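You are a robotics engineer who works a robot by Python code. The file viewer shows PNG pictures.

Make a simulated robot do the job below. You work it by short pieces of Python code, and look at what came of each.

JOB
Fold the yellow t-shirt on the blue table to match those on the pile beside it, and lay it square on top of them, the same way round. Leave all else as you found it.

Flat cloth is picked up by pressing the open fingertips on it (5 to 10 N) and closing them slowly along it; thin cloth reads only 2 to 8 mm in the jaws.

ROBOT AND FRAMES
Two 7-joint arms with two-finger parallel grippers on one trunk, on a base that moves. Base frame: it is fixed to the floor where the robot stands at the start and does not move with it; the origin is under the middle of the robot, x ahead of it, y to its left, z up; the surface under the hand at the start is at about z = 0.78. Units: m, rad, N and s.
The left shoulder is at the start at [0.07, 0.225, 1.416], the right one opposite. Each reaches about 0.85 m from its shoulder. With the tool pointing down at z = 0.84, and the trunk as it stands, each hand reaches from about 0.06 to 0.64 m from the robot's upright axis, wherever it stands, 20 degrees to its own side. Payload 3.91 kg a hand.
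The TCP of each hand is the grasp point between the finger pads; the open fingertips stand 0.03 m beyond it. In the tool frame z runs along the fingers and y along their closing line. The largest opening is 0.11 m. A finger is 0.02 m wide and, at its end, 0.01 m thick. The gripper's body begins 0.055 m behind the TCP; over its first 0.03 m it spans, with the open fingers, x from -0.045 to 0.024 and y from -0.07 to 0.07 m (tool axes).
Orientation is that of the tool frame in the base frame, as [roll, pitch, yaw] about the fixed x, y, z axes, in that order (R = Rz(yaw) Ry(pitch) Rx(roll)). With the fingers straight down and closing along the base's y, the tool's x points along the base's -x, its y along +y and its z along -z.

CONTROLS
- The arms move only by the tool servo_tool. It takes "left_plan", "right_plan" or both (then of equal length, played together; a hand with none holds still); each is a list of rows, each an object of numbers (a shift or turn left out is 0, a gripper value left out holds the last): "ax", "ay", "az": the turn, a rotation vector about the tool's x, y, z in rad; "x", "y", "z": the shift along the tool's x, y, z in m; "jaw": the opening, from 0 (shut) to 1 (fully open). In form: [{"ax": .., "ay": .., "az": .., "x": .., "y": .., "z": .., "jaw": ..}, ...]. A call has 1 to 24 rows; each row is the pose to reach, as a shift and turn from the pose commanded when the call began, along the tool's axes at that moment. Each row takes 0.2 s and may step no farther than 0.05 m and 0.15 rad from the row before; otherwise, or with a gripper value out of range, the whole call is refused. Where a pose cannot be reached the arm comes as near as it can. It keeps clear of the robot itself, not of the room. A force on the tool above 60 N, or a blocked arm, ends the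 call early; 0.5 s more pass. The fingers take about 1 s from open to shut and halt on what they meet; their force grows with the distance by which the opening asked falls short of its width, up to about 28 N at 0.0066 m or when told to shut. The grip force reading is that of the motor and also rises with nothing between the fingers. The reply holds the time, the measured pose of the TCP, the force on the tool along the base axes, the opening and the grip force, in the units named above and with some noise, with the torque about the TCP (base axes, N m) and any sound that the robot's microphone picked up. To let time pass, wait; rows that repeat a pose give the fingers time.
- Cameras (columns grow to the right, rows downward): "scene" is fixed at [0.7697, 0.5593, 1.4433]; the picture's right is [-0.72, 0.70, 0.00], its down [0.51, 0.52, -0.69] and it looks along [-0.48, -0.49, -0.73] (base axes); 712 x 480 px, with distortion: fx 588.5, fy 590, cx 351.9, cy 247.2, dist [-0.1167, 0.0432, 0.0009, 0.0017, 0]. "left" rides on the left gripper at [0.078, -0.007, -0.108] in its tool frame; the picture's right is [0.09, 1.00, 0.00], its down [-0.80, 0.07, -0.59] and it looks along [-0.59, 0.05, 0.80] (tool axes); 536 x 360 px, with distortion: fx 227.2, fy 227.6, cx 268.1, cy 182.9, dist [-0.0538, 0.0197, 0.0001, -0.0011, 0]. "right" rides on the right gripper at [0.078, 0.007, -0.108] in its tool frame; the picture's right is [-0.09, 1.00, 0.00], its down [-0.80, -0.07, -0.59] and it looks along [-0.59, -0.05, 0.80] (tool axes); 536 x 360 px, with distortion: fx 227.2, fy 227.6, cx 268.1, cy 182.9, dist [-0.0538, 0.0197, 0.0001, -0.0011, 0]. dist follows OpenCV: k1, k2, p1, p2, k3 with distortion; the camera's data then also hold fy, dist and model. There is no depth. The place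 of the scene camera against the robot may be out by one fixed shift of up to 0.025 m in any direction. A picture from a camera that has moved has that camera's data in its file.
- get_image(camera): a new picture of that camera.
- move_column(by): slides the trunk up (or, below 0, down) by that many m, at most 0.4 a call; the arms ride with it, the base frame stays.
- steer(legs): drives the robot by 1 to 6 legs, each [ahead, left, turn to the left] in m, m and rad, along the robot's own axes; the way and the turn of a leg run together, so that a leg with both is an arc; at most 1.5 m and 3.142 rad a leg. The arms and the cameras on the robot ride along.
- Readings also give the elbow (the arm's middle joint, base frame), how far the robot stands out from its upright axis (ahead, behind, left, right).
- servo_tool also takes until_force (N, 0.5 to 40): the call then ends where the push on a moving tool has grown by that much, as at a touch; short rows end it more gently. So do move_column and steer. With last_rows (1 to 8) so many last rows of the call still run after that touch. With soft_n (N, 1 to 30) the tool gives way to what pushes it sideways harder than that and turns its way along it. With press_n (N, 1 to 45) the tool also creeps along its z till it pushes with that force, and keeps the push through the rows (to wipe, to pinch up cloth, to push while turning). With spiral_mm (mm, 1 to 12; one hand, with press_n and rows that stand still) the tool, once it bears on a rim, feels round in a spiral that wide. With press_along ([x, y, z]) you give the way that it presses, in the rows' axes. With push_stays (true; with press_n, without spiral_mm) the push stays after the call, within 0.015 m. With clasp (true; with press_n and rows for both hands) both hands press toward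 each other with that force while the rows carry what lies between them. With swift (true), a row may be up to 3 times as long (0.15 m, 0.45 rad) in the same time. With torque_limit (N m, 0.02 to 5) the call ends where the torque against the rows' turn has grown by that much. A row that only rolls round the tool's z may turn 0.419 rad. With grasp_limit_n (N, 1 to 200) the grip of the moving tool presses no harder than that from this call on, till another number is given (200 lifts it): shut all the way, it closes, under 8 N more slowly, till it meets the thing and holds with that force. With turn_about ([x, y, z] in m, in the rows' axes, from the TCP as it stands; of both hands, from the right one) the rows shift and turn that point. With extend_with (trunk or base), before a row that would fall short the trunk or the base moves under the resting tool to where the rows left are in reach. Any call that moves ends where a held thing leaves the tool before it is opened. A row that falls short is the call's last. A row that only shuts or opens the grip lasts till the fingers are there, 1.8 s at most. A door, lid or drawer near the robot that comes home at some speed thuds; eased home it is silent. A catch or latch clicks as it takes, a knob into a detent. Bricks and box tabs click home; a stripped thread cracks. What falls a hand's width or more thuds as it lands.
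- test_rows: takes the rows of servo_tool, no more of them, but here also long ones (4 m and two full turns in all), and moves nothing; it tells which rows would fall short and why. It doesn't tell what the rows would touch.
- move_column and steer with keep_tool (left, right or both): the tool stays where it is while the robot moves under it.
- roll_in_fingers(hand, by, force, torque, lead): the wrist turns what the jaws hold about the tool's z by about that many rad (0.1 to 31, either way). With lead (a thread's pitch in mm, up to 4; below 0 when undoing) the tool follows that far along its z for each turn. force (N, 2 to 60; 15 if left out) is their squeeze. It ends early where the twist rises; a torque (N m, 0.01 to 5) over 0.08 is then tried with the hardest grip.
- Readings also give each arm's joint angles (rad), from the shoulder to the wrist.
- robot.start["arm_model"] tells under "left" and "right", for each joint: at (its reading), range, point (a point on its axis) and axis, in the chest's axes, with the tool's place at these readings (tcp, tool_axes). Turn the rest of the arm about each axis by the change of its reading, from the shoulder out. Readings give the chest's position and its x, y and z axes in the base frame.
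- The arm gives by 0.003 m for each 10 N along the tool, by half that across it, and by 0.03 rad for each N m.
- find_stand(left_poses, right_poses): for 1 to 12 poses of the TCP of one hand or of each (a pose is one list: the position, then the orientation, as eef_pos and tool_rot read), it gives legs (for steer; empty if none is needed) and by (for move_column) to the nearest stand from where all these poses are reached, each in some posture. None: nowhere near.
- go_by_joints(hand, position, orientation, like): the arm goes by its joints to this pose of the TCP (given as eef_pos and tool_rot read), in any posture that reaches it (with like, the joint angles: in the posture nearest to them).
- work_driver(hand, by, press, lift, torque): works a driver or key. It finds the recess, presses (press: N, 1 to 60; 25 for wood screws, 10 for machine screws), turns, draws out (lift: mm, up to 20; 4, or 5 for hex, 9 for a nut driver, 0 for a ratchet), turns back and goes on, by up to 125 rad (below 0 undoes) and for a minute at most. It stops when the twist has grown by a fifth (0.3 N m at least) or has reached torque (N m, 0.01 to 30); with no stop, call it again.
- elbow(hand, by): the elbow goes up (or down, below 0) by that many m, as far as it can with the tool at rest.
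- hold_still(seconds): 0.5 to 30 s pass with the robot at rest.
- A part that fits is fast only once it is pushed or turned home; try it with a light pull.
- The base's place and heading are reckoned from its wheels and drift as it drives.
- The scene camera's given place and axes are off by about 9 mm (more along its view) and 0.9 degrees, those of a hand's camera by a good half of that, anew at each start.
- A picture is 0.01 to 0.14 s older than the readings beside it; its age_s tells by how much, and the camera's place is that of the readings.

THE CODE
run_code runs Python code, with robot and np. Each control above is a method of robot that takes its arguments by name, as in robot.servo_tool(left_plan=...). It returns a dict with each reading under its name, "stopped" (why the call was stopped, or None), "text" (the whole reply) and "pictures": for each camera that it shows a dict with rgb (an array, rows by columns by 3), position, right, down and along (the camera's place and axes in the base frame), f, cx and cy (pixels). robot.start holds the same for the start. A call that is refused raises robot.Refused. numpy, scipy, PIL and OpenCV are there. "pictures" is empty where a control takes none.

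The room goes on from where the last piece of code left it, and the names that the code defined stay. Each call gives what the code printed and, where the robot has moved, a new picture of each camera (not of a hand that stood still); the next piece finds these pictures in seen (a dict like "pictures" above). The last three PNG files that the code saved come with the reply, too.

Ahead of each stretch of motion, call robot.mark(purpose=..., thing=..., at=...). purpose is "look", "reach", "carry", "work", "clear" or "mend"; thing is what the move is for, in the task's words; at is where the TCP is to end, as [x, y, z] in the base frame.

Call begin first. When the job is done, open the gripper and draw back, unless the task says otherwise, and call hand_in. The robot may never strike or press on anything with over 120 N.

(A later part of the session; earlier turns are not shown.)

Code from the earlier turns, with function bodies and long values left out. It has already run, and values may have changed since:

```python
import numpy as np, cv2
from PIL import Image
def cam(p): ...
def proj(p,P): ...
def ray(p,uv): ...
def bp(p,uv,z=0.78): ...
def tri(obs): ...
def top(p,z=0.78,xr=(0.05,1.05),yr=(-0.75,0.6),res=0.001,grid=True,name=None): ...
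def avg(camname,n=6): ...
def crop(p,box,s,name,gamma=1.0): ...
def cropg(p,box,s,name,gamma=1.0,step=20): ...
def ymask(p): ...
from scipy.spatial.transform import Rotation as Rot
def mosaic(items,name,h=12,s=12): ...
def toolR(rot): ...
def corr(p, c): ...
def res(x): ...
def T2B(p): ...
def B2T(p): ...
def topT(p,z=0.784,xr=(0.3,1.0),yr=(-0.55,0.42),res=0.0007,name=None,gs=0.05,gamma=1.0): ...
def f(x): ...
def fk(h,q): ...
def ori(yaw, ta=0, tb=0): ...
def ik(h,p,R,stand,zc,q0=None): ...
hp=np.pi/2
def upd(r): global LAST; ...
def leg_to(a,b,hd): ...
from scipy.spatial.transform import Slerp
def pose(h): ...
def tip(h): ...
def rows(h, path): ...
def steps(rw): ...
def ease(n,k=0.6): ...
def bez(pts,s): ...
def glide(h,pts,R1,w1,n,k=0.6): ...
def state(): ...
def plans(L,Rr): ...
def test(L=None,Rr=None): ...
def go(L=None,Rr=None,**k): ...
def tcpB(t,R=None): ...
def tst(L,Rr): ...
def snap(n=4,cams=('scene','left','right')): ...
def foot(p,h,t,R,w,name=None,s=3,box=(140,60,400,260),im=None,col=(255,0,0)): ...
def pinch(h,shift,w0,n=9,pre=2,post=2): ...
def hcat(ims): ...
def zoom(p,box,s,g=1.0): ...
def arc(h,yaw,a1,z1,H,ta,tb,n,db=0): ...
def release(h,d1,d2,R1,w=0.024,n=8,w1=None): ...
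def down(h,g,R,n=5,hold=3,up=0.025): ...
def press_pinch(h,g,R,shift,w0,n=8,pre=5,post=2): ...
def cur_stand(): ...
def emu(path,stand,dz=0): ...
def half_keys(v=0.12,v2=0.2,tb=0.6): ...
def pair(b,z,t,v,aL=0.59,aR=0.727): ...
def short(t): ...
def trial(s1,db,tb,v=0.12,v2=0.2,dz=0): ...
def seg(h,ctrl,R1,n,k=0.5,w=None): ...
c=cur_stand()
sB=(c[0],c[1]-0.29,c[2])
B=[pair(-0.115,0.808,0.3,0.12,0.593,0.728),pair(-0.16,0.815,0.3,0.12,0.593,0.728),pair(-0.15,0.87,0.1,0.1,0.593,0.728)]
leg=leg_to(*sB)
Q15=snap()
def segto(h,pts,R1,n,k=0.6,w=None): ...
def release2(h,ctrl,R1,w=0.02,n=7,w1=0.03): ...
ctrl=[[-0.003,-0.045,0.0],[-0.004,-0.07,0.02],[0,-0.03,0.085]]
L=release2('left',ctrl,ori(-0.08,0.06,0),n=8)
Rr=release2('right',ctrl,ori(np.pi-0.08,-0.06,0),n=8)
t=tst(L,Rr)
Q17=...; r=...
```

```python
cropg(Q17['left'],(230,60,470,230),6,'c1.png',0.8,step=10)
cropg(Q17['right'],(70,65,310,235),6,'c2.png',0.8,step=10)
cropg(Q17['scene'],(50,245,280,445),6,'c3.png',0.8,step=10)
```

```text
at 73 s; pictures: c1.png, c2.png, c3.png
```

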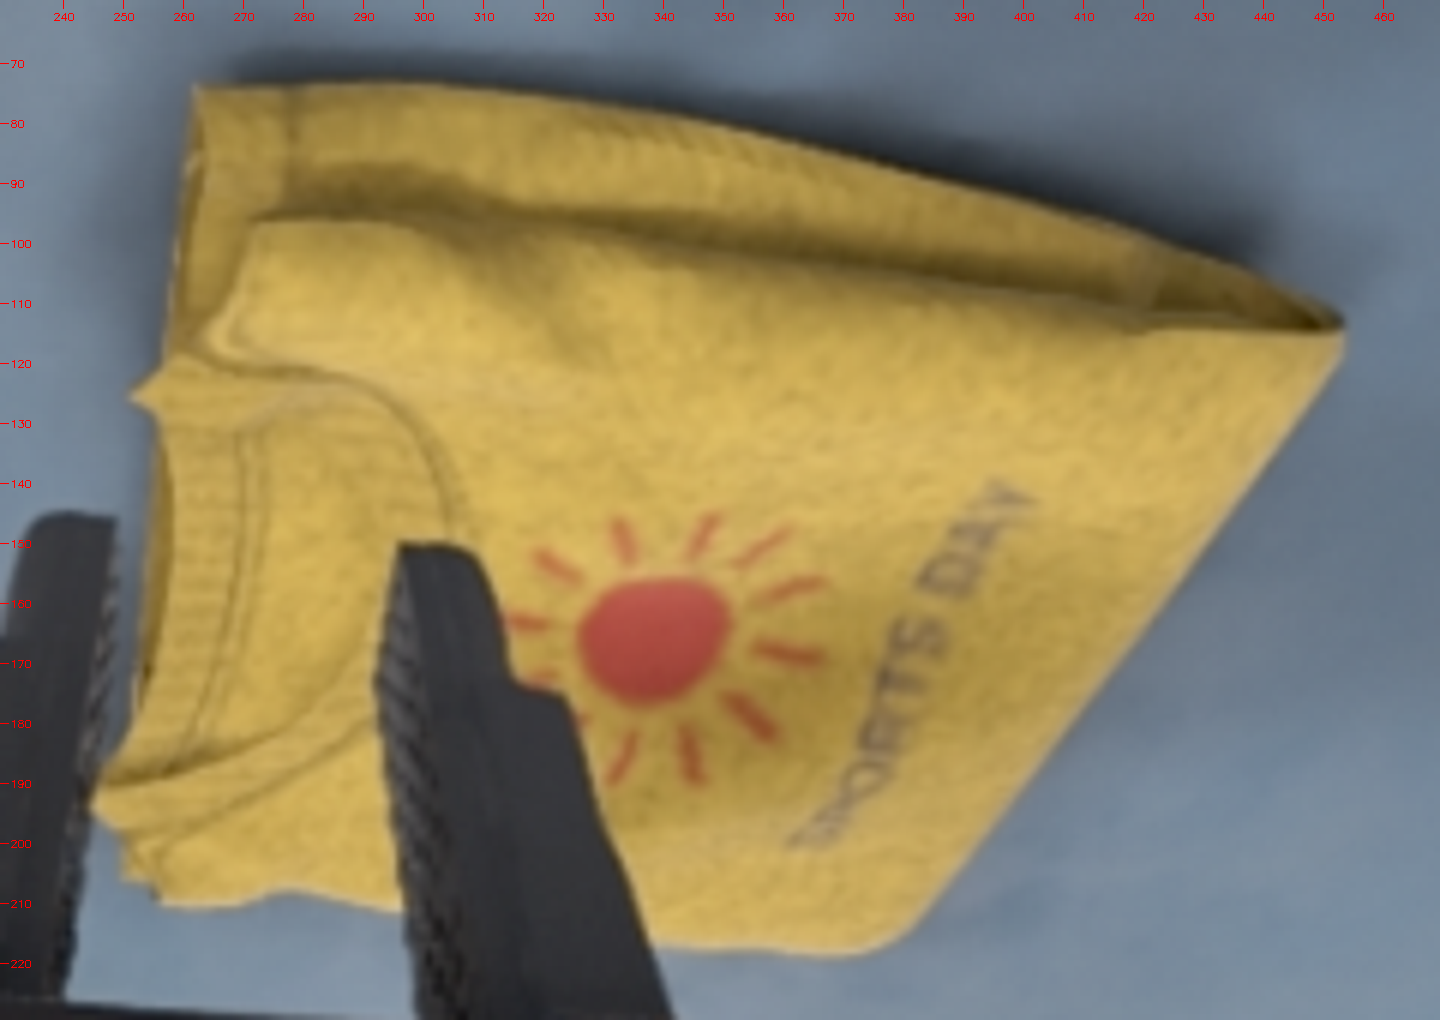

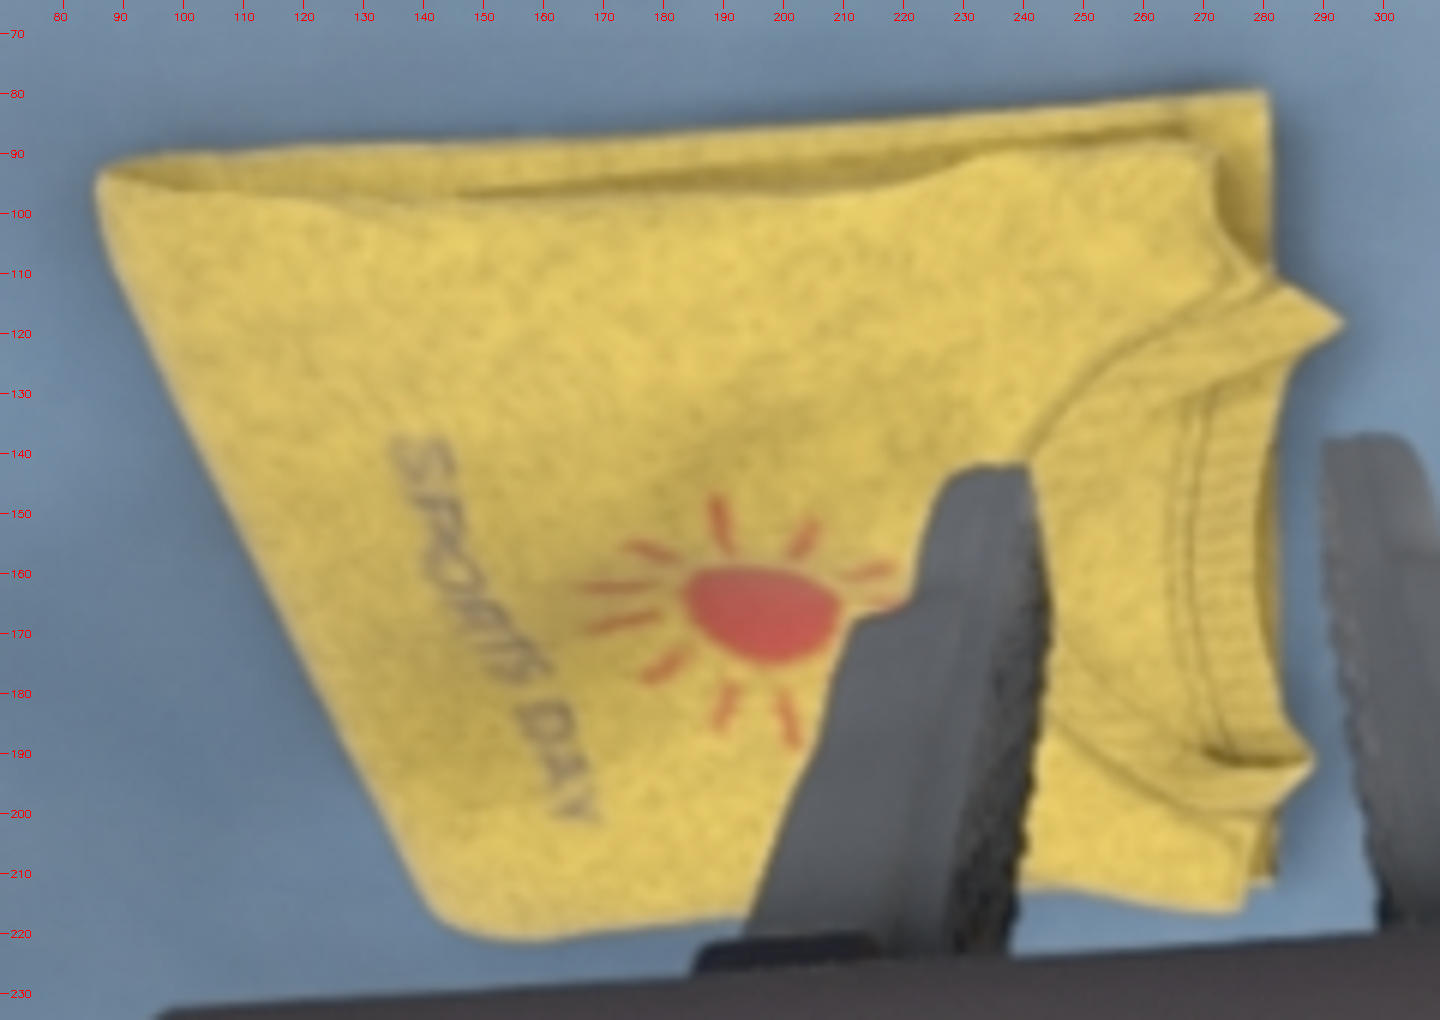

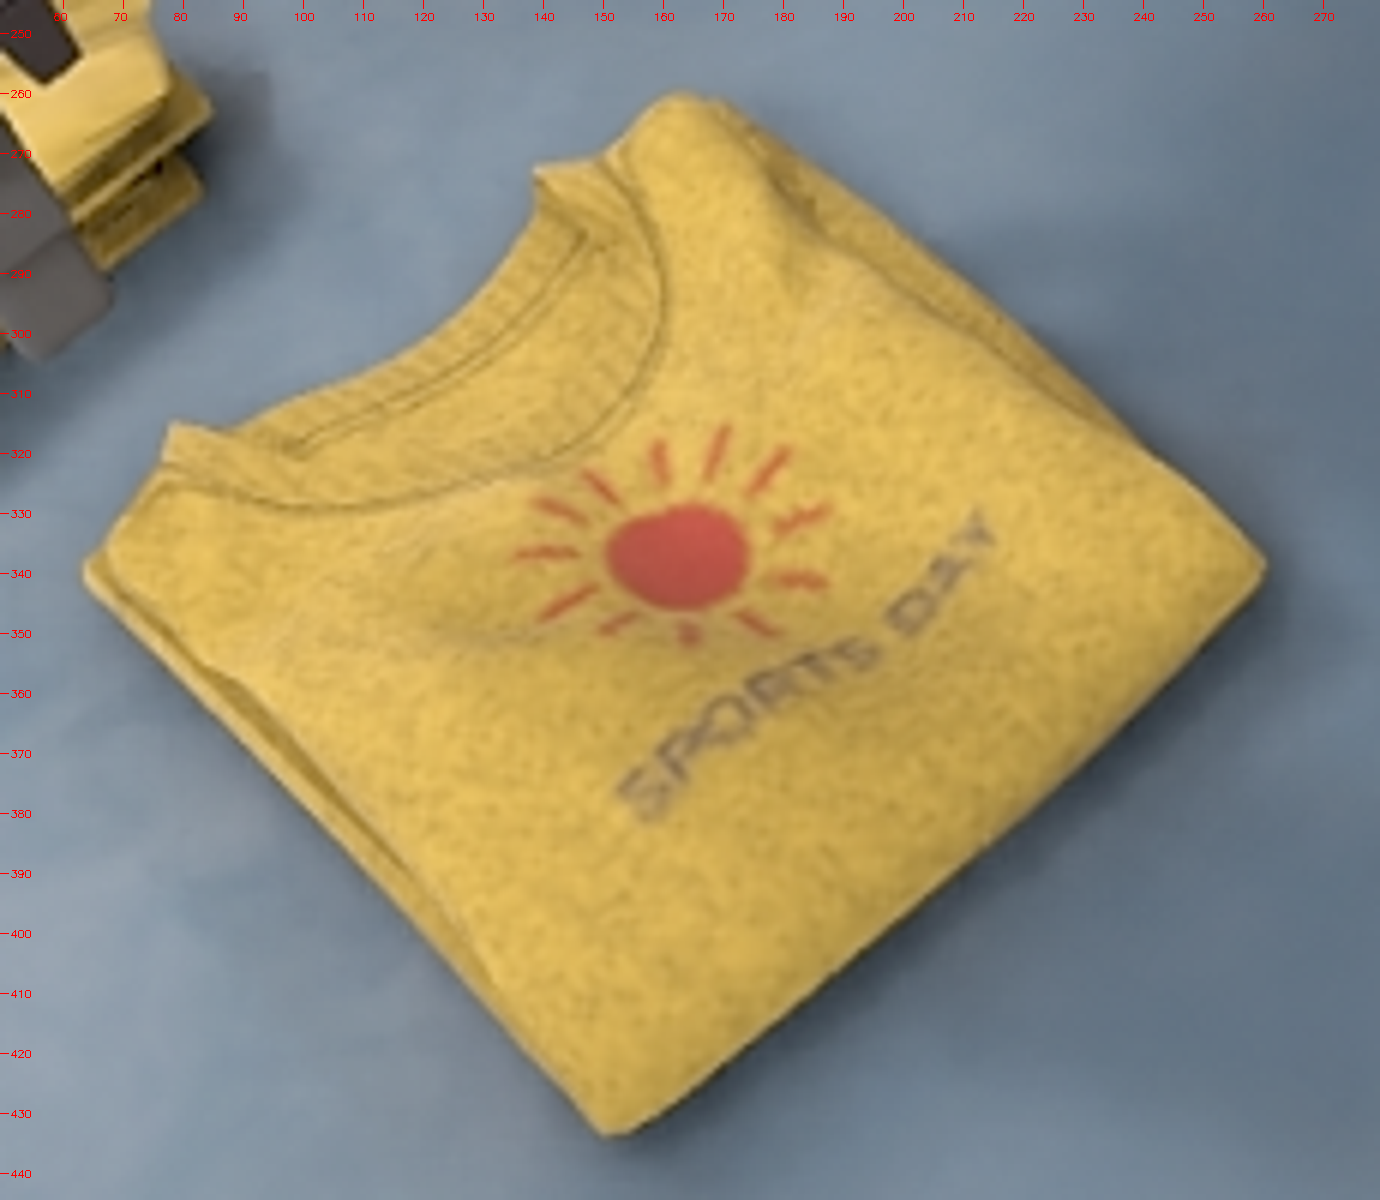

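```python
O=dict(foldN=dict(left=(453,114),right=(143,217),scene=(260.3,339)),foldF=dict(left=(378,216.5),right=(86,94),scene=(151,433)),
 colN=dict(left=(251,125.5),right=(288.5,191.5),scene=(138.5,272.5)),colF=dict(left=(244.5,193.5),right=(293.3,118),scene=(78,315)),
 shN=dict(left=(272,96),right=(275.5,215.5),scene=(162,260.5)),shF=dict(left=(256.5,209.5),right=(270,90),scene=(67,336)),
 hemN=dict(left=(262,74),right=(281.5,210.5)),hemF=dict(left=(250,205.5),right=(280.5,80),scene=(63.5,340)),sun=dict(left=(338.5,166),right=(196.5,166.5),scene=(162.5,337)))
for n,o in O.items():
    X,e=tri([(Q17[c],np.array(u)) for c,u in o.items()]); X2,_=tri([(Q17[c],np.array(u)) for c,u in o.items() if c!='scene'])
    print(n,B2T(X).round(3),B2T(X2).round(3),e)
for n,o in dict(pcolL=dict(left=(135,139),right=(392,171),scene=(75,240.5)),pcolR=dict(left=(50,143),right=(475,156),scene=(35.3,217.5))).items():
    X,e=tri([(Q17[c],np.array(u)) for c,u in o.items()]);print(n,B2T(X).round(3),e)
Image.fromarray(hcat([topT(Q17['left'],z=0.812,xr=(0.55,0.9),yr=(-0.5,-0.17),res=0.0005),topT(Q17['right'],z=0.812,xr=(0.55,0.9),yr=(-0.5,-0.17),res=0.0005)])).save('c3.png')
```

```text
foldN [0.584 0.056 0.805] [0.583 0.056 0.805] [array([0.8, 1.7]), array([ 1. , -1.5]), array([ 1.2, -1.3])]
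foldF [0.755 0.031 0.795] [0.755 0.033 0.793] [array([-1.2,  1.3]), array([ 0.1, -0.4]), array([ 2.6, -0.3])]
colN [ 0.599 -0.158  0.809] [ 0.598 -0.157  0.808] [array([-0.8,  1.5]), array([ 0.5, -0.2]), array([1.5, 0.1])]
colF [ 0.698 -0.172  0.806] [ 0.697 -0.172  0.804] [array([-1.7,  1.3]), array([-0.4,  0. ]), array([1.7, 0.6])]
shN [ 0.567 -0.137  0.818] [ 0.564 -0.136  0.816] [array([-1.1,  3.7]), array([ 1.1, -0.4]), array([ 3. , -0.4])]
shF [ 0.729 -0.156  0.806] [ 0.729 -0.154  0.804] [array([-0.3,  1.7]), array([2.1, 0.4]), array([2.1, 1.2])]
hemN [ 0.55  -0.144  0.796] [ 0.55  -0.144  0.796] [array([1.3, 0.1]), array([ 0.8, -0.1])]
hemF [ 0.734 -0.166  0.794] [ 0.733 -0.165  0.792] [array([-0.5,  1.3]), array([1.3, 0.3]), array([1.8, 0.9])]
sun [ 0.655 -0.053  0.803] [ 0.653 -0.052  0.802] [array([-0.1,  1.4]), array([ 1. , -0.6]), array([ 1.6, -0.3])]
pcolL [ 0.613 -0.286  0.812] [array([-1.5,  1.1]), array([ 0.1, -0.1]), array([1.2, 0.7])]
pcolR [ 0.618 -0.385  0.811] [array([-0.7,  0.4]), array([1.1, 0.3]), array([0.8, 0.8])]
at 73 s; pictures: c3.png
```

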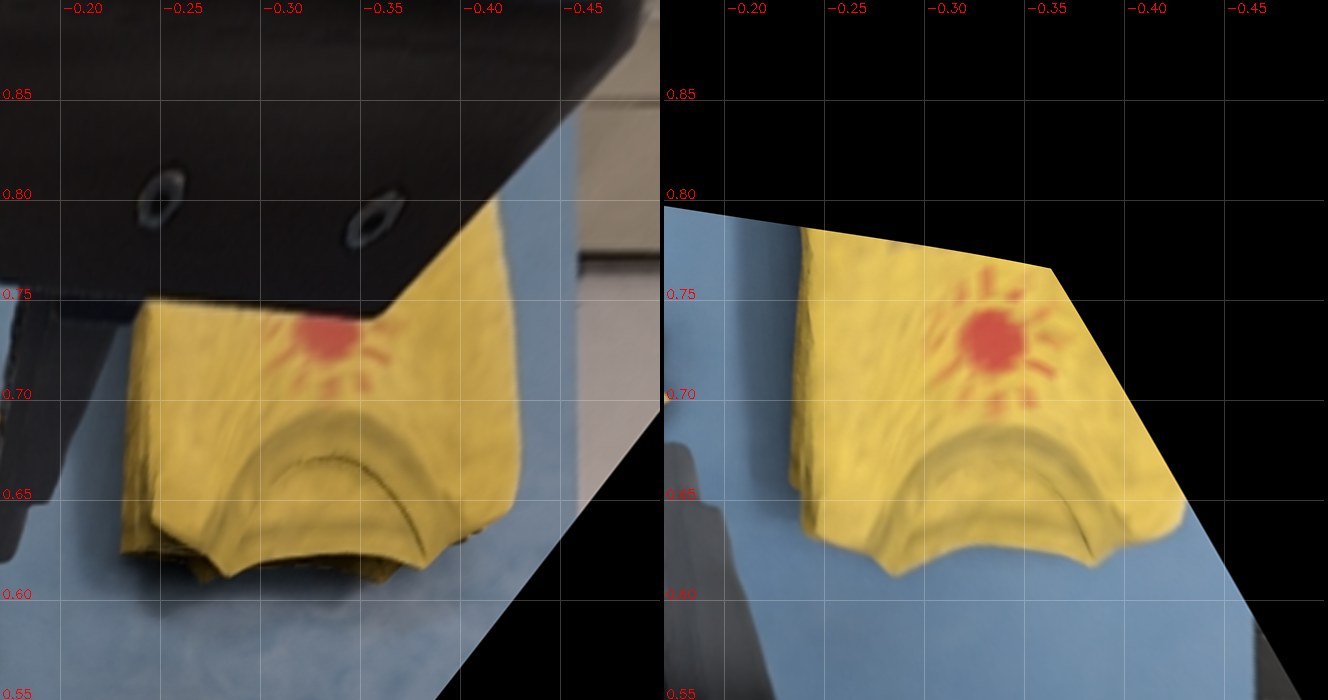

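```python
def Rz(a): return Rot.from_euler('z',a).as_matrix()
def duo(c,psi,tau,v=0.04,sep=0.136):
    # c: middle between the fingertips; psi: heading of the collar->fold direction; fingers lean back toward the collar by tau
    Z=Rz(psi-hp); c=np.array(c,float); f=Z@[1,0,0]
    return (c-f*sep/2,Z@ori(0,v,-tau),None),(c+f*sep/2,Z@ori(np.pi,-v,-tau),None)
psi0=hp-0.137; psi1=0.035
e0=np.array([np.cos(psi0),np.sin(psi0),0]); nose=np.array([0.6695,0.047,0])
cg=nose-0.014*e0
def T(keys):
    L=[];R=[]
    for (l,r_),st,dz in keys: L+=emu([l],st,dz); R+=emu([r_],st,dz)
    return short(tst(L,R))
for sC in [cur_stand(),(0.22,-0.17,0.40),(0.22,-0.12,0.35),(0.20,-0.08,0.345)]:
    print(np.round(sC,3),T([(duo(cg+[0,0,0.86],psi0,0.2),sC,0),(duo(cg+[0,0,0.787],psi0,0.28),sC,0),(duo(cg-0.05*e0+[0,0,0.89],psi0,0.1),sC,0)]))
sC=(0.22,-0.12,0.35)
for sD in [(0.25,-0.185,-0.15),(0.25,-0.185,-0.25),(0.28,-0.165,-0.2)]:
  for dzl in (0,0.06):
    keys=[(duo(cg+[0,0,0.787],psi0,0.28),sC,0),(duo(cg-0.08*e0+[0,0,0.9],psi0,0.1),sC,0),(duo([0.61,-0.335,1.04],psi1,0.0),sD,0.12),(duo([0.70,-0.333,1.0],psi1,0.15),sD,0.12),(duo([0.78,-0.331,0.92],psi1,0.25),sD,dzl),(duo([0.818,-0.33,0.835],psi1,0.25),sD,dzl),(duo([0.85,-0.33,0.86],psi1,0.2),sD,dzl)]
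    print(sD,dzl,T(keys))
```

```text
[ 0.175 -0.217  0.344] right hand would fall short: row 1, 2, 3 (row 1: the arm would meet the robot's body; short by 0.059 m and 0.07 rad; the last pose is in reach with the trunk moved by -0.1 m
[ 0.22 -0.17  0.4 ] right hand would fall short: row 2 (row 2: the arm would meet the robot's body; short by 0.049 m and 0.052 rad
[ 0.22 -0.12  0.35] right hand would fall short: row 2 (row 2: the arm would meet the robot's body; short by 0.008 m and 0.0 rad
[ 0.2   -0.08   0.345] every row is in reach
(0.25, -0.185, -0.15) 0 left hand would fall short: row 6, 7 (row 6: the arm would meet the other arm; short by 0.012 m and 0.0 rad | right hand would fall short: row 1, 6, 7 (row 1: the arm would meet the robot's body; short by 0.004 m and 0.017 rad
(0.25, -0.185, -0.15) 0.06 left hand would fall short: row 6, 7 (row 6: the arm would meet the other arm; short by 0.035 m and 0.0 rad | right hand would fall short: row 1, 6, 7 (row 1: the arm would meet the robot's body; short by 0.004 m and 0.017 rad
(0.25, -0.185, -0.25) 0 left hand would fall short: row 7 (row 7: the arm would meet the other arm; short by 0.004 m and 0.0 rad | right hand would fall short: row 1, 6, 7 (row 1: the arm would meet the robot's body; short by 0.004 m and 0.017 rad
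(0.25, -0.185, -0.25) 0.06 right hand would fall short: row 1, 6, 7 (row 1: the arm would meet the robot's body; short by 0.004 m and 0.017 rad; the last pose is in reach with the trunk moved by -0.1 m
(0.28, -0.165, -0.2) 0 right hand would fall short: row 1, 7 (row 1: the arm would meet the robot's body; short by 0.004 m and 0.017 rad
(0.28, -0.165, -0.2) 0.06 left hand would fall short: row 7 (row 7: the arm would meet the other arm; short by 0.01 m and 0.017 rad | right hand would fall short: row 1, 6, 7 (row 1: the arm would meet the robot's body; short by 0.004 m and 0.017 rad
at 73 s; pictures: scene
```

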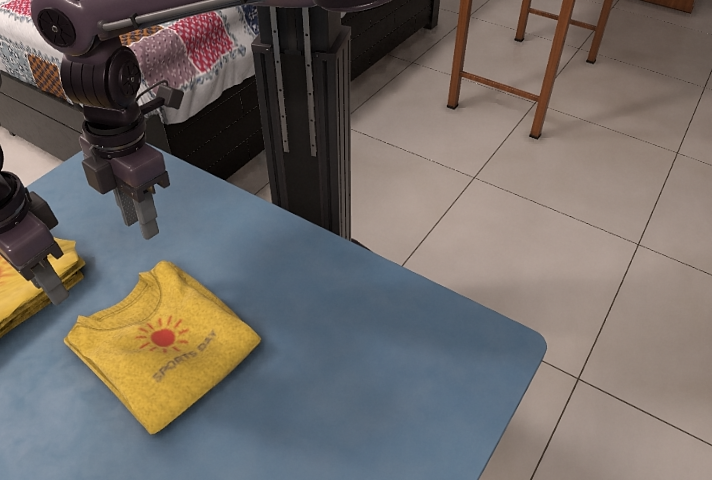

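```python
sC=(0.20,-0.07,0.345)
for sD in [(0.28,-0.165,-0.2),(0.29,-0.16,-0.25)]:
  for dzh,dzl in ((0,0),(0.06,0),(0,-0.04)):
    dh=sD[2]-sC[2]
    keys=[(duo(cg+[0,0,0.787],psi0,0.28),sC,0),(duo(cg-0.08*e0+[0,0,0.9],psi0-0.1,0.1),sC,0),(duo([0.60,-0.02,1.02],psi0-0.5,0.0),sC,dzh),
      (duo([0.61,-0.335,1.04],psi1,0.0),sD,dzh),(duo([0.70,-0.333,1.0],psi1,0.15),sD,dzh),(duo([0.78,-0.331,0.92],psi1,0.25),sD,dzl),(duo([0.82,-0.33,0.835],psi1,0.25),sD,dzl),(duo([0.845,-0.33,0.86],psi1,0.15),sD,dzl),(duo([0.83,-0.33,0.93],psi1,0.0),sD,dzl)]
    print(sD,dzh,dzl,T(keys))
```

```text
(0.28, -0.165, -0.2) 0 0 every row is in reach
(0.28, -0.165, -0.2) 0.06 0 every row is in reach
(0.28, -0.165, -0.2) 0 -0.04 every row is in reach
(0.29, -0.16, -0.25) 0 0 every row is in reach
(0.29, -0.16, -0.25) 0.06 0 every row is in reach
(0.29, -0.16, -0.25) 0 -0.04 every row is in reach
at 73 s; pictures: scene
```

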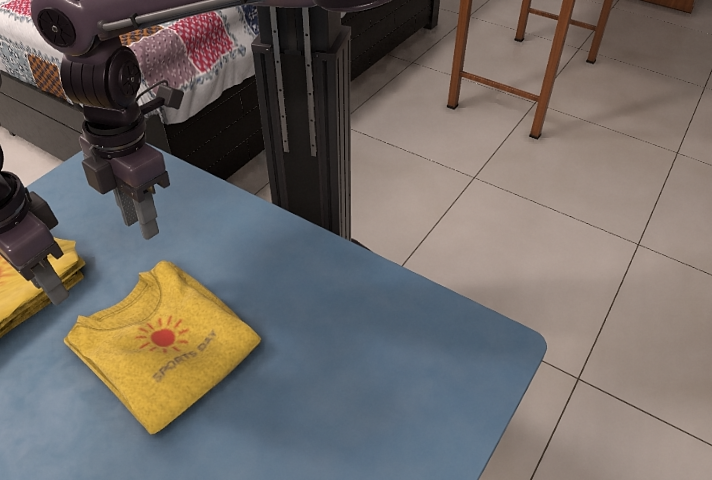

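```python
TAU=0.28; W=0.032
l,r_=duo(cg+[0,0,0.787],psi0,TAU)
robot.mark(purpose='reach',thing='fold edge of the folded yellow t-shirt',at=tcpB(l[0],l[1]))
r=upd(robot.steer(legs=[leg_to(*sC)]));print(r['stopped']);state()
hl=l[0]-0.04*l[1][:,2]; hr=r_[0]-0.04*r_[1][:,2]
L=segto('left',[hl+[0,0.005,0.04],hl],l[1],6,w=W);Rr=segto('right',[hr+[0,0.005,0.04],hr],r_[1],6,w=W)
t=tst(L+[l],Rr+[r_]);print(t)
if 'every row is in reach' in t:
    r=go(L,Rr)
    Q18=snap()
    Image.fromarray(hcat([topT(Q18['left'],z=0.80,xr=(0.52,0.8),yr=(-0.15,0.15),res=0.0004),topT(Q18['right'],z=0.795,xr=(0.52,0.8),yr=(-0.15,0.15),res=0.0004)])).save('c3.png')
    Image.fromarray(hcat([foot(Q18['left'],'left',l[0],l[1],W),foot(Q18['right'],'right',r_[0],r_[1],W)])).save('c2.png')
```

```text
None
left tip [0.6044 0.0118 0.8926] z [ 0.06  0.   -1.  ] x [-0.99  0.08 -0.06] w 0.0306 gf 0.0 F [1.0, -0.1, -2.7] q [1.58, 0.06, -1.83, 1.64, -1.3, -0.07, 2.72]
right tip [0.7402 0.001  0.8928] z [-0.07  0.   -1.  ] x [ 1.   -0.07 -0.07] w 0.0302 gf 0.2 F [2.5, -0.3, 0.9] q [1.69, 0.37, -2.02, 1.38, -1.2, 0.25, -0.13]
base [ 0.205 -0.077] 0.348 chest z 1.2629 t 75.0
every row is in reach
stopped: None
["left joints allow a turn about the tool's z of: [5.76, -0.873]", "right joints allow a turn about the tool's z of: [3.316, -2.967]"]
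left tip [0.6011 0.0536 0.8256] z [ 0.   -0.28 -0.96] x [-0.99  0.13 -0.04] w 0.0324 gf 0.0 F [-0.2, -0.4, -2.3] q [1.41, 0.36, -1.87, 1.62, -1.0, 0.0, 2.32]
right tip [0.7384 0.0341 0.8251] z [-0.07 -0.27 -0.96] x [ 0.99 -0.14 -0.04] w 0.032 gf 0.1 F [-0.1, 0.8, 2.3] q [1.49, -0.14, -2.23, 0.72, -1.35, 0.4, -0.2]
base [ 0.205 -0.077] 0.348 chest z 1.2629 t 77.5
at 78 s; pictures: scene, right, left, c3.png, c2.png
```

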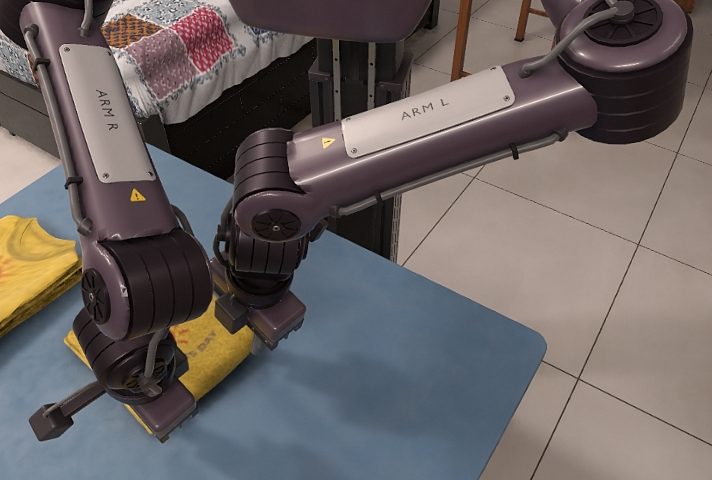

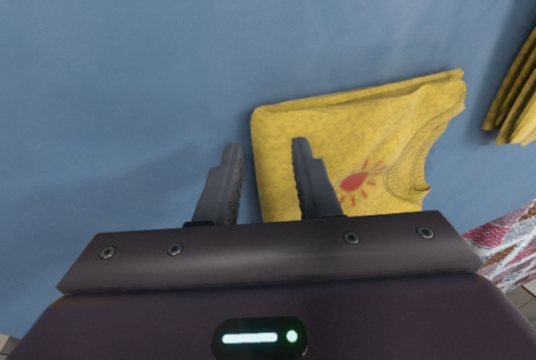

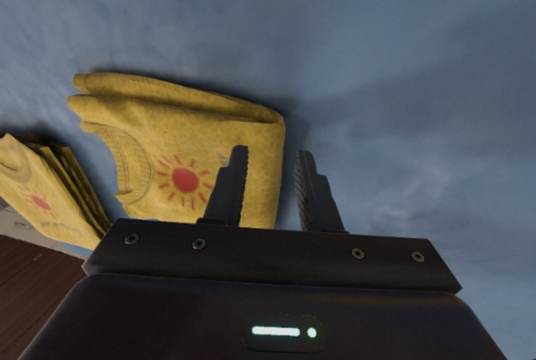

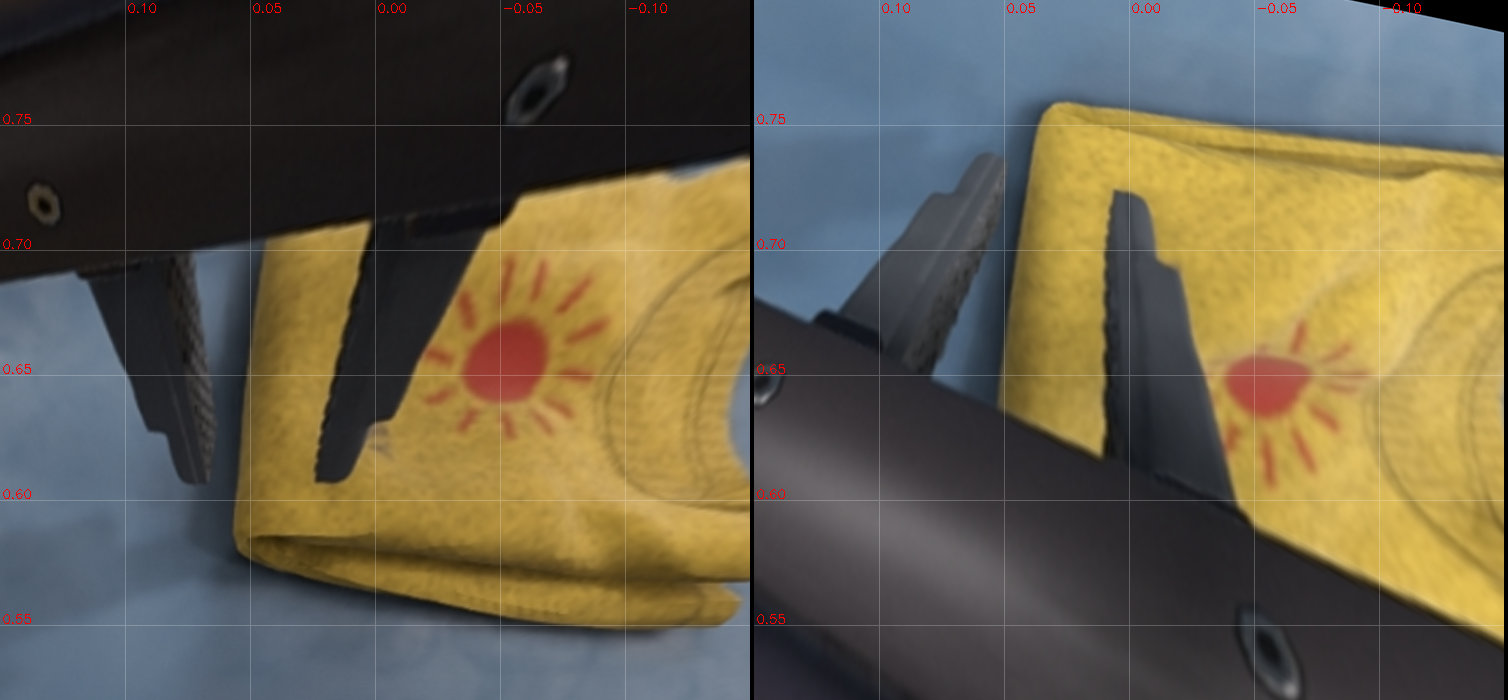

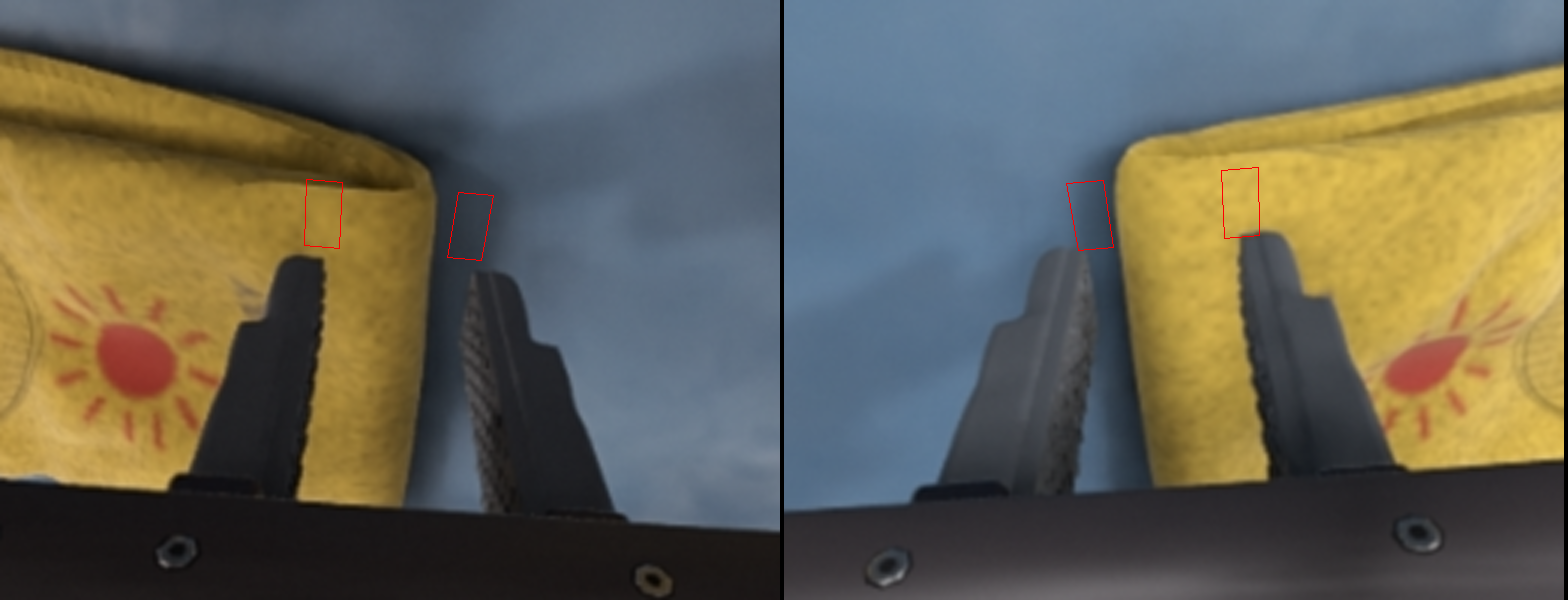

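```python
gl=l[0]+[0.001,0,0.001]-0.002*e0; gr=r_[0]+[0.001,0,0.001]
L=segto('left',[gl],l[1],5,k=0.8);Rr=segto('right',[gr],r_[1],5,k=0.8)
r=go(L,Rr)
Q19=snap()
Image.fromarray(hcat([zoom(Q19['left'],(180,80,350,230),5,0.7),zoom(Q19['right'],(190,80,360,230),5,0.8)])).save('c2.png')
```

```text
stopped: None
["left joints allow a turn about the tool's z of: [5.76, -0.873]", "right joints allow a turn about the tool's z of: [3.316, -2.967]"]
left tip [0.6003 0.0405 0.7888] z [ 0.   -0.28 -0.96] x [-0.99  0.13 -0.04] w 0.0324 gf 0.0 F [-0.4, 0.9, -0.1] q [1.35, 0.3, -1.92, 1.54, -0.93, -0.02, 2.3]
right tip [0.7359 0.024  0.7884] z [-0.08 -0.27 -0.96] x [ 0.99 -0.14 -0.04] w 0.032 gf 0.0 F [2.2, -0.5, 4.5] q [1.42, -0.14, -2.26, 0.68, -1.3, 0.38, -0.21]
base [ 0.205 -0.077] 0.348 chest z 1.2622 t 79.0
at 79 s; pictures: scene, right, left, c2.png
```

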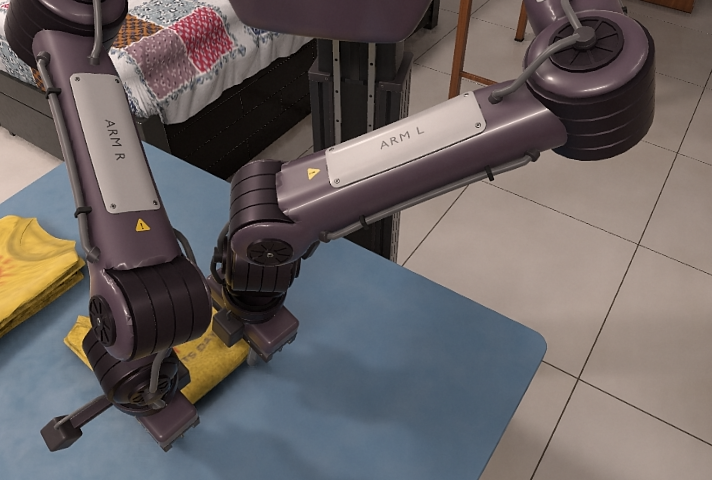

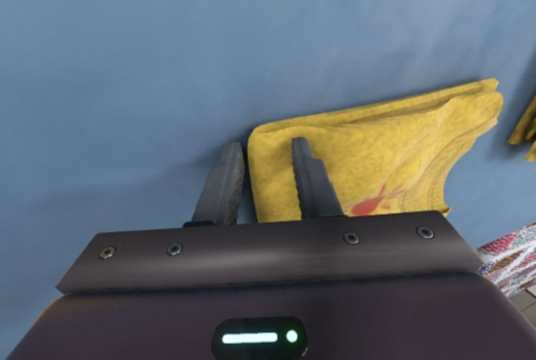

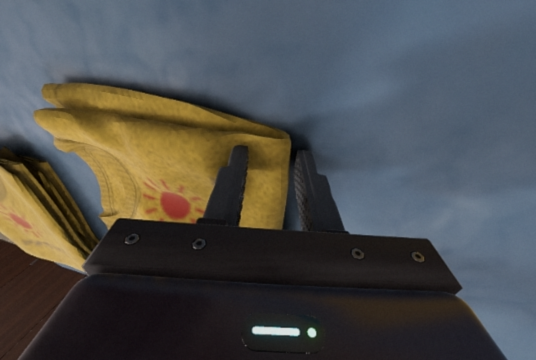

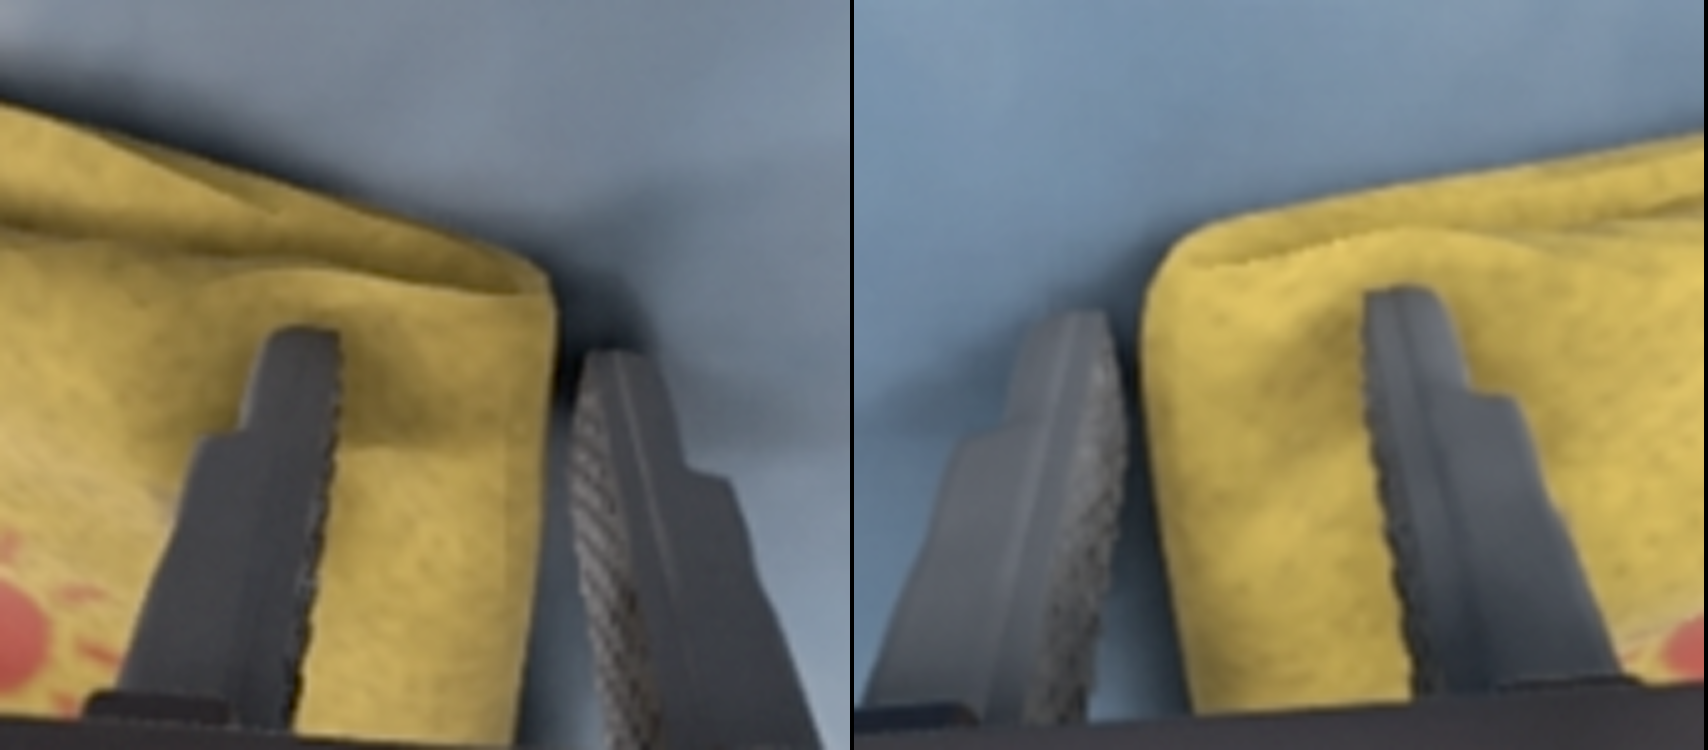

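```python
def scoop(h,n=8):
    t=tip(h);R=pose(h)[1]; d=-0.011*e0; d[2]=0.7845-t[2]
    return [(t+d*i/n,R,max(0,W*(1-i/n))) for i in range(1,n+1)]+[(t+d,R,0)]*3
robot.mark(purpose='reach',thing='fold edge of the folded yellow t-shirt',at=tcpB(scoop('left')[-1][0],pose('left')[1]))
r=go(scoop('left'),scoop('right'))
Q20=snap()
Image.fromarray(hcat([zoom(Q20['left'],(180,80,350,230),5,0.7),zoom(Q20['right'],(190,80,360,230),5,0.8)])).save('c2.png')
```

```text
stopped: None
["left joints allow a turn about the tool's z of: [5.76, -0.873]", "right joints allow a turn about the tool's z of: [3.316, -2.967]"]
left tip [0.6006 0.0299 0.7886] z [ 0.   -0.29 -0.96] x [-0.99  0.13 -0.04] w 0.0076 gf 19.8 F [-0.4, 3.4, 8.1] q [1.34, 0.28, -1.91, 1.52, -0.93, -0.02, 2.31]
right tip [0.7334 0.0146 0.7871] z [-0.08 -0.27 -0.96] x [ 0.99 -0.14 -0.04] w 0.0083 gf 15.5 F [1.0, 3.8, 8.6] q [1.42, -0.11, -2.24, 0.73, -1.29, 0.36, -0.2]
base [ 0.205 -0.077] 0.348 chest z 1.2622 t 81.3
at 81 s; pictures: scene, right, left, c2.png
```

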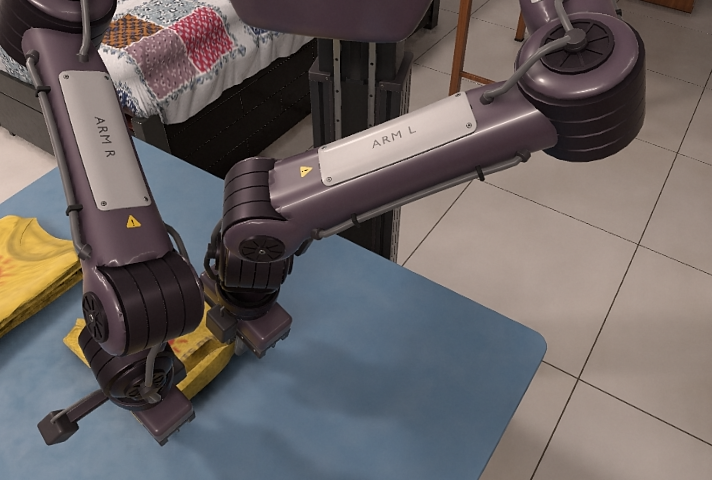

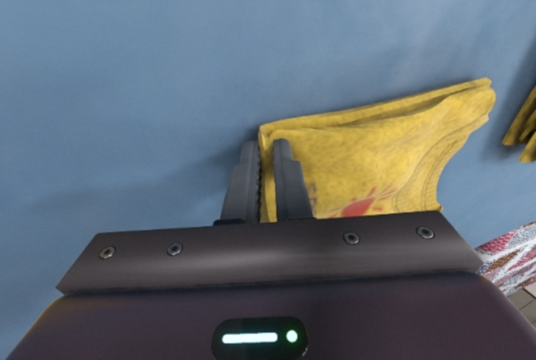

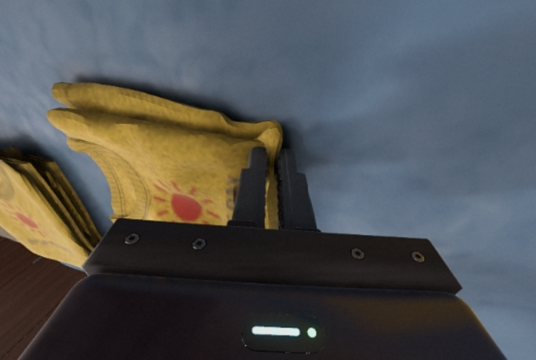

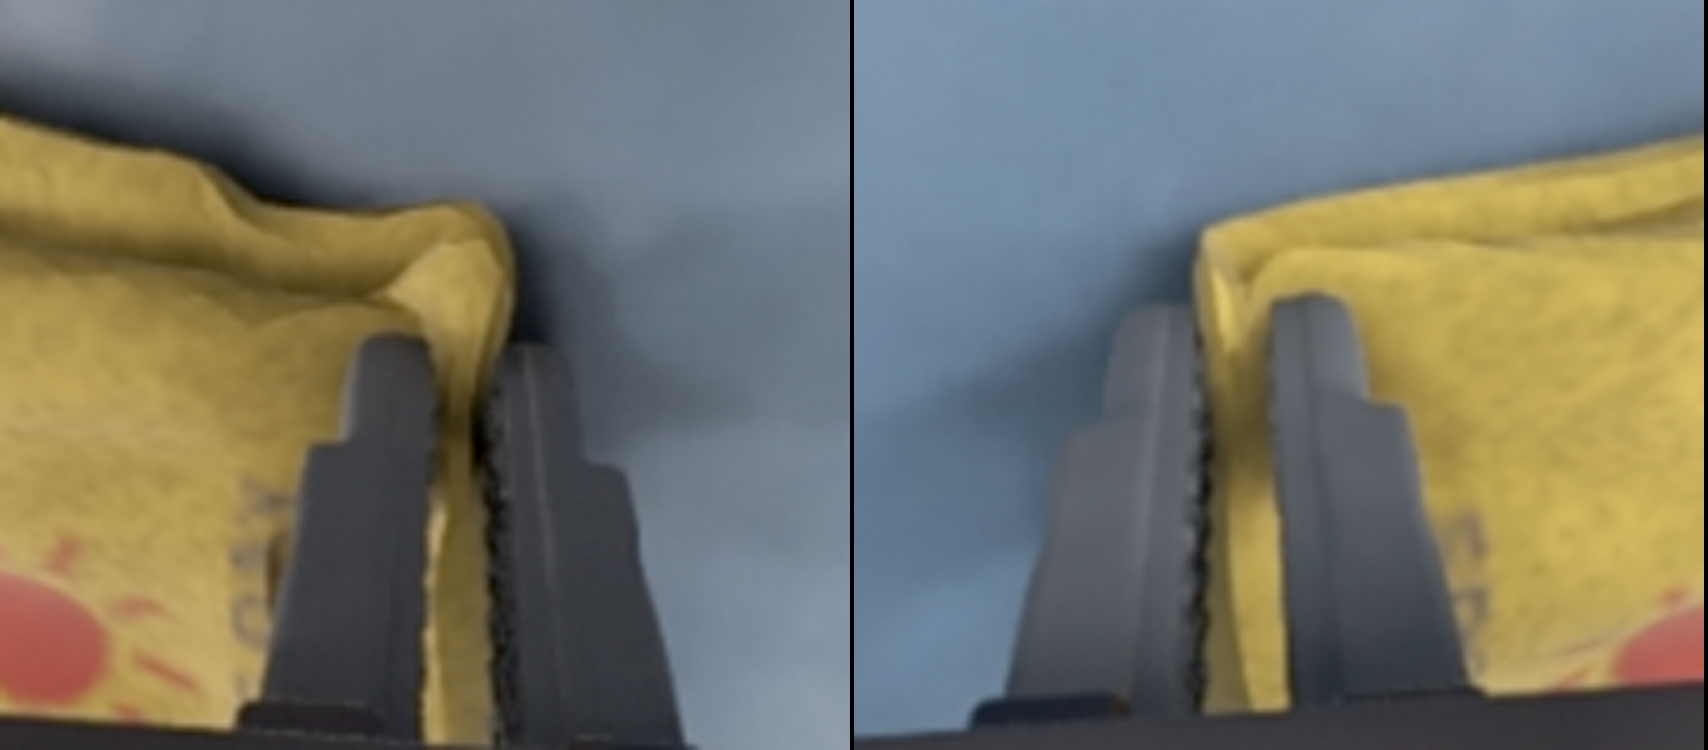

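```python
sD=(0.28,-0.165,-0.2)
def cur_duo():
    tl,tr=tip('left'),tip('right'); d=tr-tl
    return (tl+tr)/2,np.arctan2(d[1],d[0])+hp,np.linalg.norm(d[:2])
c0,p0,sep=cur_duo();print(c0,p0,sep)
cs=cur_stand()
hang=np.array([0.595,-0.335,1.035])
c1=Rz(cs[2]-sD[2])@(hang-[sD[0],sD[1],0])+[cs[0],cs[1],0]; p1=psi1+cs[2]-sD[2];print(c1,p1)
def sm(x): x=np.clip(x,0,1); return x*x*(3-2*x)
L=[];Rr=[]
for s in ease(20,0.45):
    c=bez([c0,c0+[-0.002,-0.015,0.16],[0.655,-0.05,1.05],[0.63,-0.05,1.035],c1],s)
    u=np.clip((s-0.42)/0.58,0,1); u=0.5*u+0.5*sm(u)
    a,b=duo(c,p0+(p1-p0)*u,TAU*(1-sm(s/0.5)),sep=sep+0.002*sm(s/0.3)); L.append(a);Rr.append(b)
print(np.array([(a[0]+b[0])/2 for a,b in zip(L,Rr)]).round(3)); print(steps(rows('left',L)),steps(rows('right',Rr)))
K=[duo([0.70,-0.333,1.0],psi1,0.15),duo([0.78,-0.331,0.92],psi1,0.25),duo([0.82,-0.33,0.835],psi1,0.25),duo([0.845,-0.33,0.86],psi1,0.15)]
t=tst(L+emu([k[0] for k in K],sD),Rr+emu([k[1] for k in K],sD));print(t)
if 'every row is in reach' in t:
    robot.mark(purpose='carry',thing='folded yellow t-shirt to the pile',at=tcpB([0.82,-0.262,0.835]))
    r=go(L,Rr)
```

```text
[0.66701986 0.02225334 0.78787384] 1.456659751168862 0.13367712446001578
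[ 0.56225016 -0.05760312  1.035     ] 0.583
[[ 0.667  0.02   0.807]
 [ 0.666  0.017  0.829]
 [ 0.666  0.013  0.852]
 [ 0.665  0.008  0.877]
 [ 0.663  0.003  0.902]
 [ 0.661 -0.004  0.927]
 [ 0.659 -0.011  0.95 ]
 [ 0.655 -0.018  0.97 ]
 [ 0.651 -0.025  0.989]
 [ 0.646 -0.032  1.003]
 [ 0.64  -0.037  1.015]
 [ 0.633 -0.042  1.024]
 [ 0.625 -0.046  1.029]
 [ 0.617 -0.049  1.033]
 [ 0.608 -0.051  1.035]
 [ 0.598 -0.053  1.035]
 [ 0.588 -0.055  1.035]
 [ 0.579 -0.056  1.035]
 [ 0.57  -0.057  1.035]
 [ 0.562 -0.058  1.035]]
(np.float64(0.0263), np.float64(0.11)) (np.float64(0.0263), np.float64(0.11))
every row is in reach
stopped: None
["left joints allow a turn about the tool's z of: [5.585, -0.873]", "right joints allow a turn about the tool's z of: [1.745, -4.189]"]
left tip [ 0.5228 -0.0024  1.0296] z [ 0.02 -0.02 -1.  ] x [-0.55  0.84 -0.03] w 0.0065 gf 16.6 F [1.5, 0.2, -4.1] q [2.09, 0.13, -1.79, 2.05, -1.17, 0.37, 2.18]
right tip [ 0.6004 -0.1146  1.033 ] z [-0.02  0.03 -1.  ] x [ 0.55 -0.83 -0.04] w 0.0065 gf 11.4 F [0.4, -0.2, 1.1] q [2.26, 0.86, -2.08, 2.31, -1.27, 0.36, 1.15]
base [ 0.205 -0.077] 0.348 chest z 1.2627 t 86.5
at 87 s; pictures: scene, right, left
```

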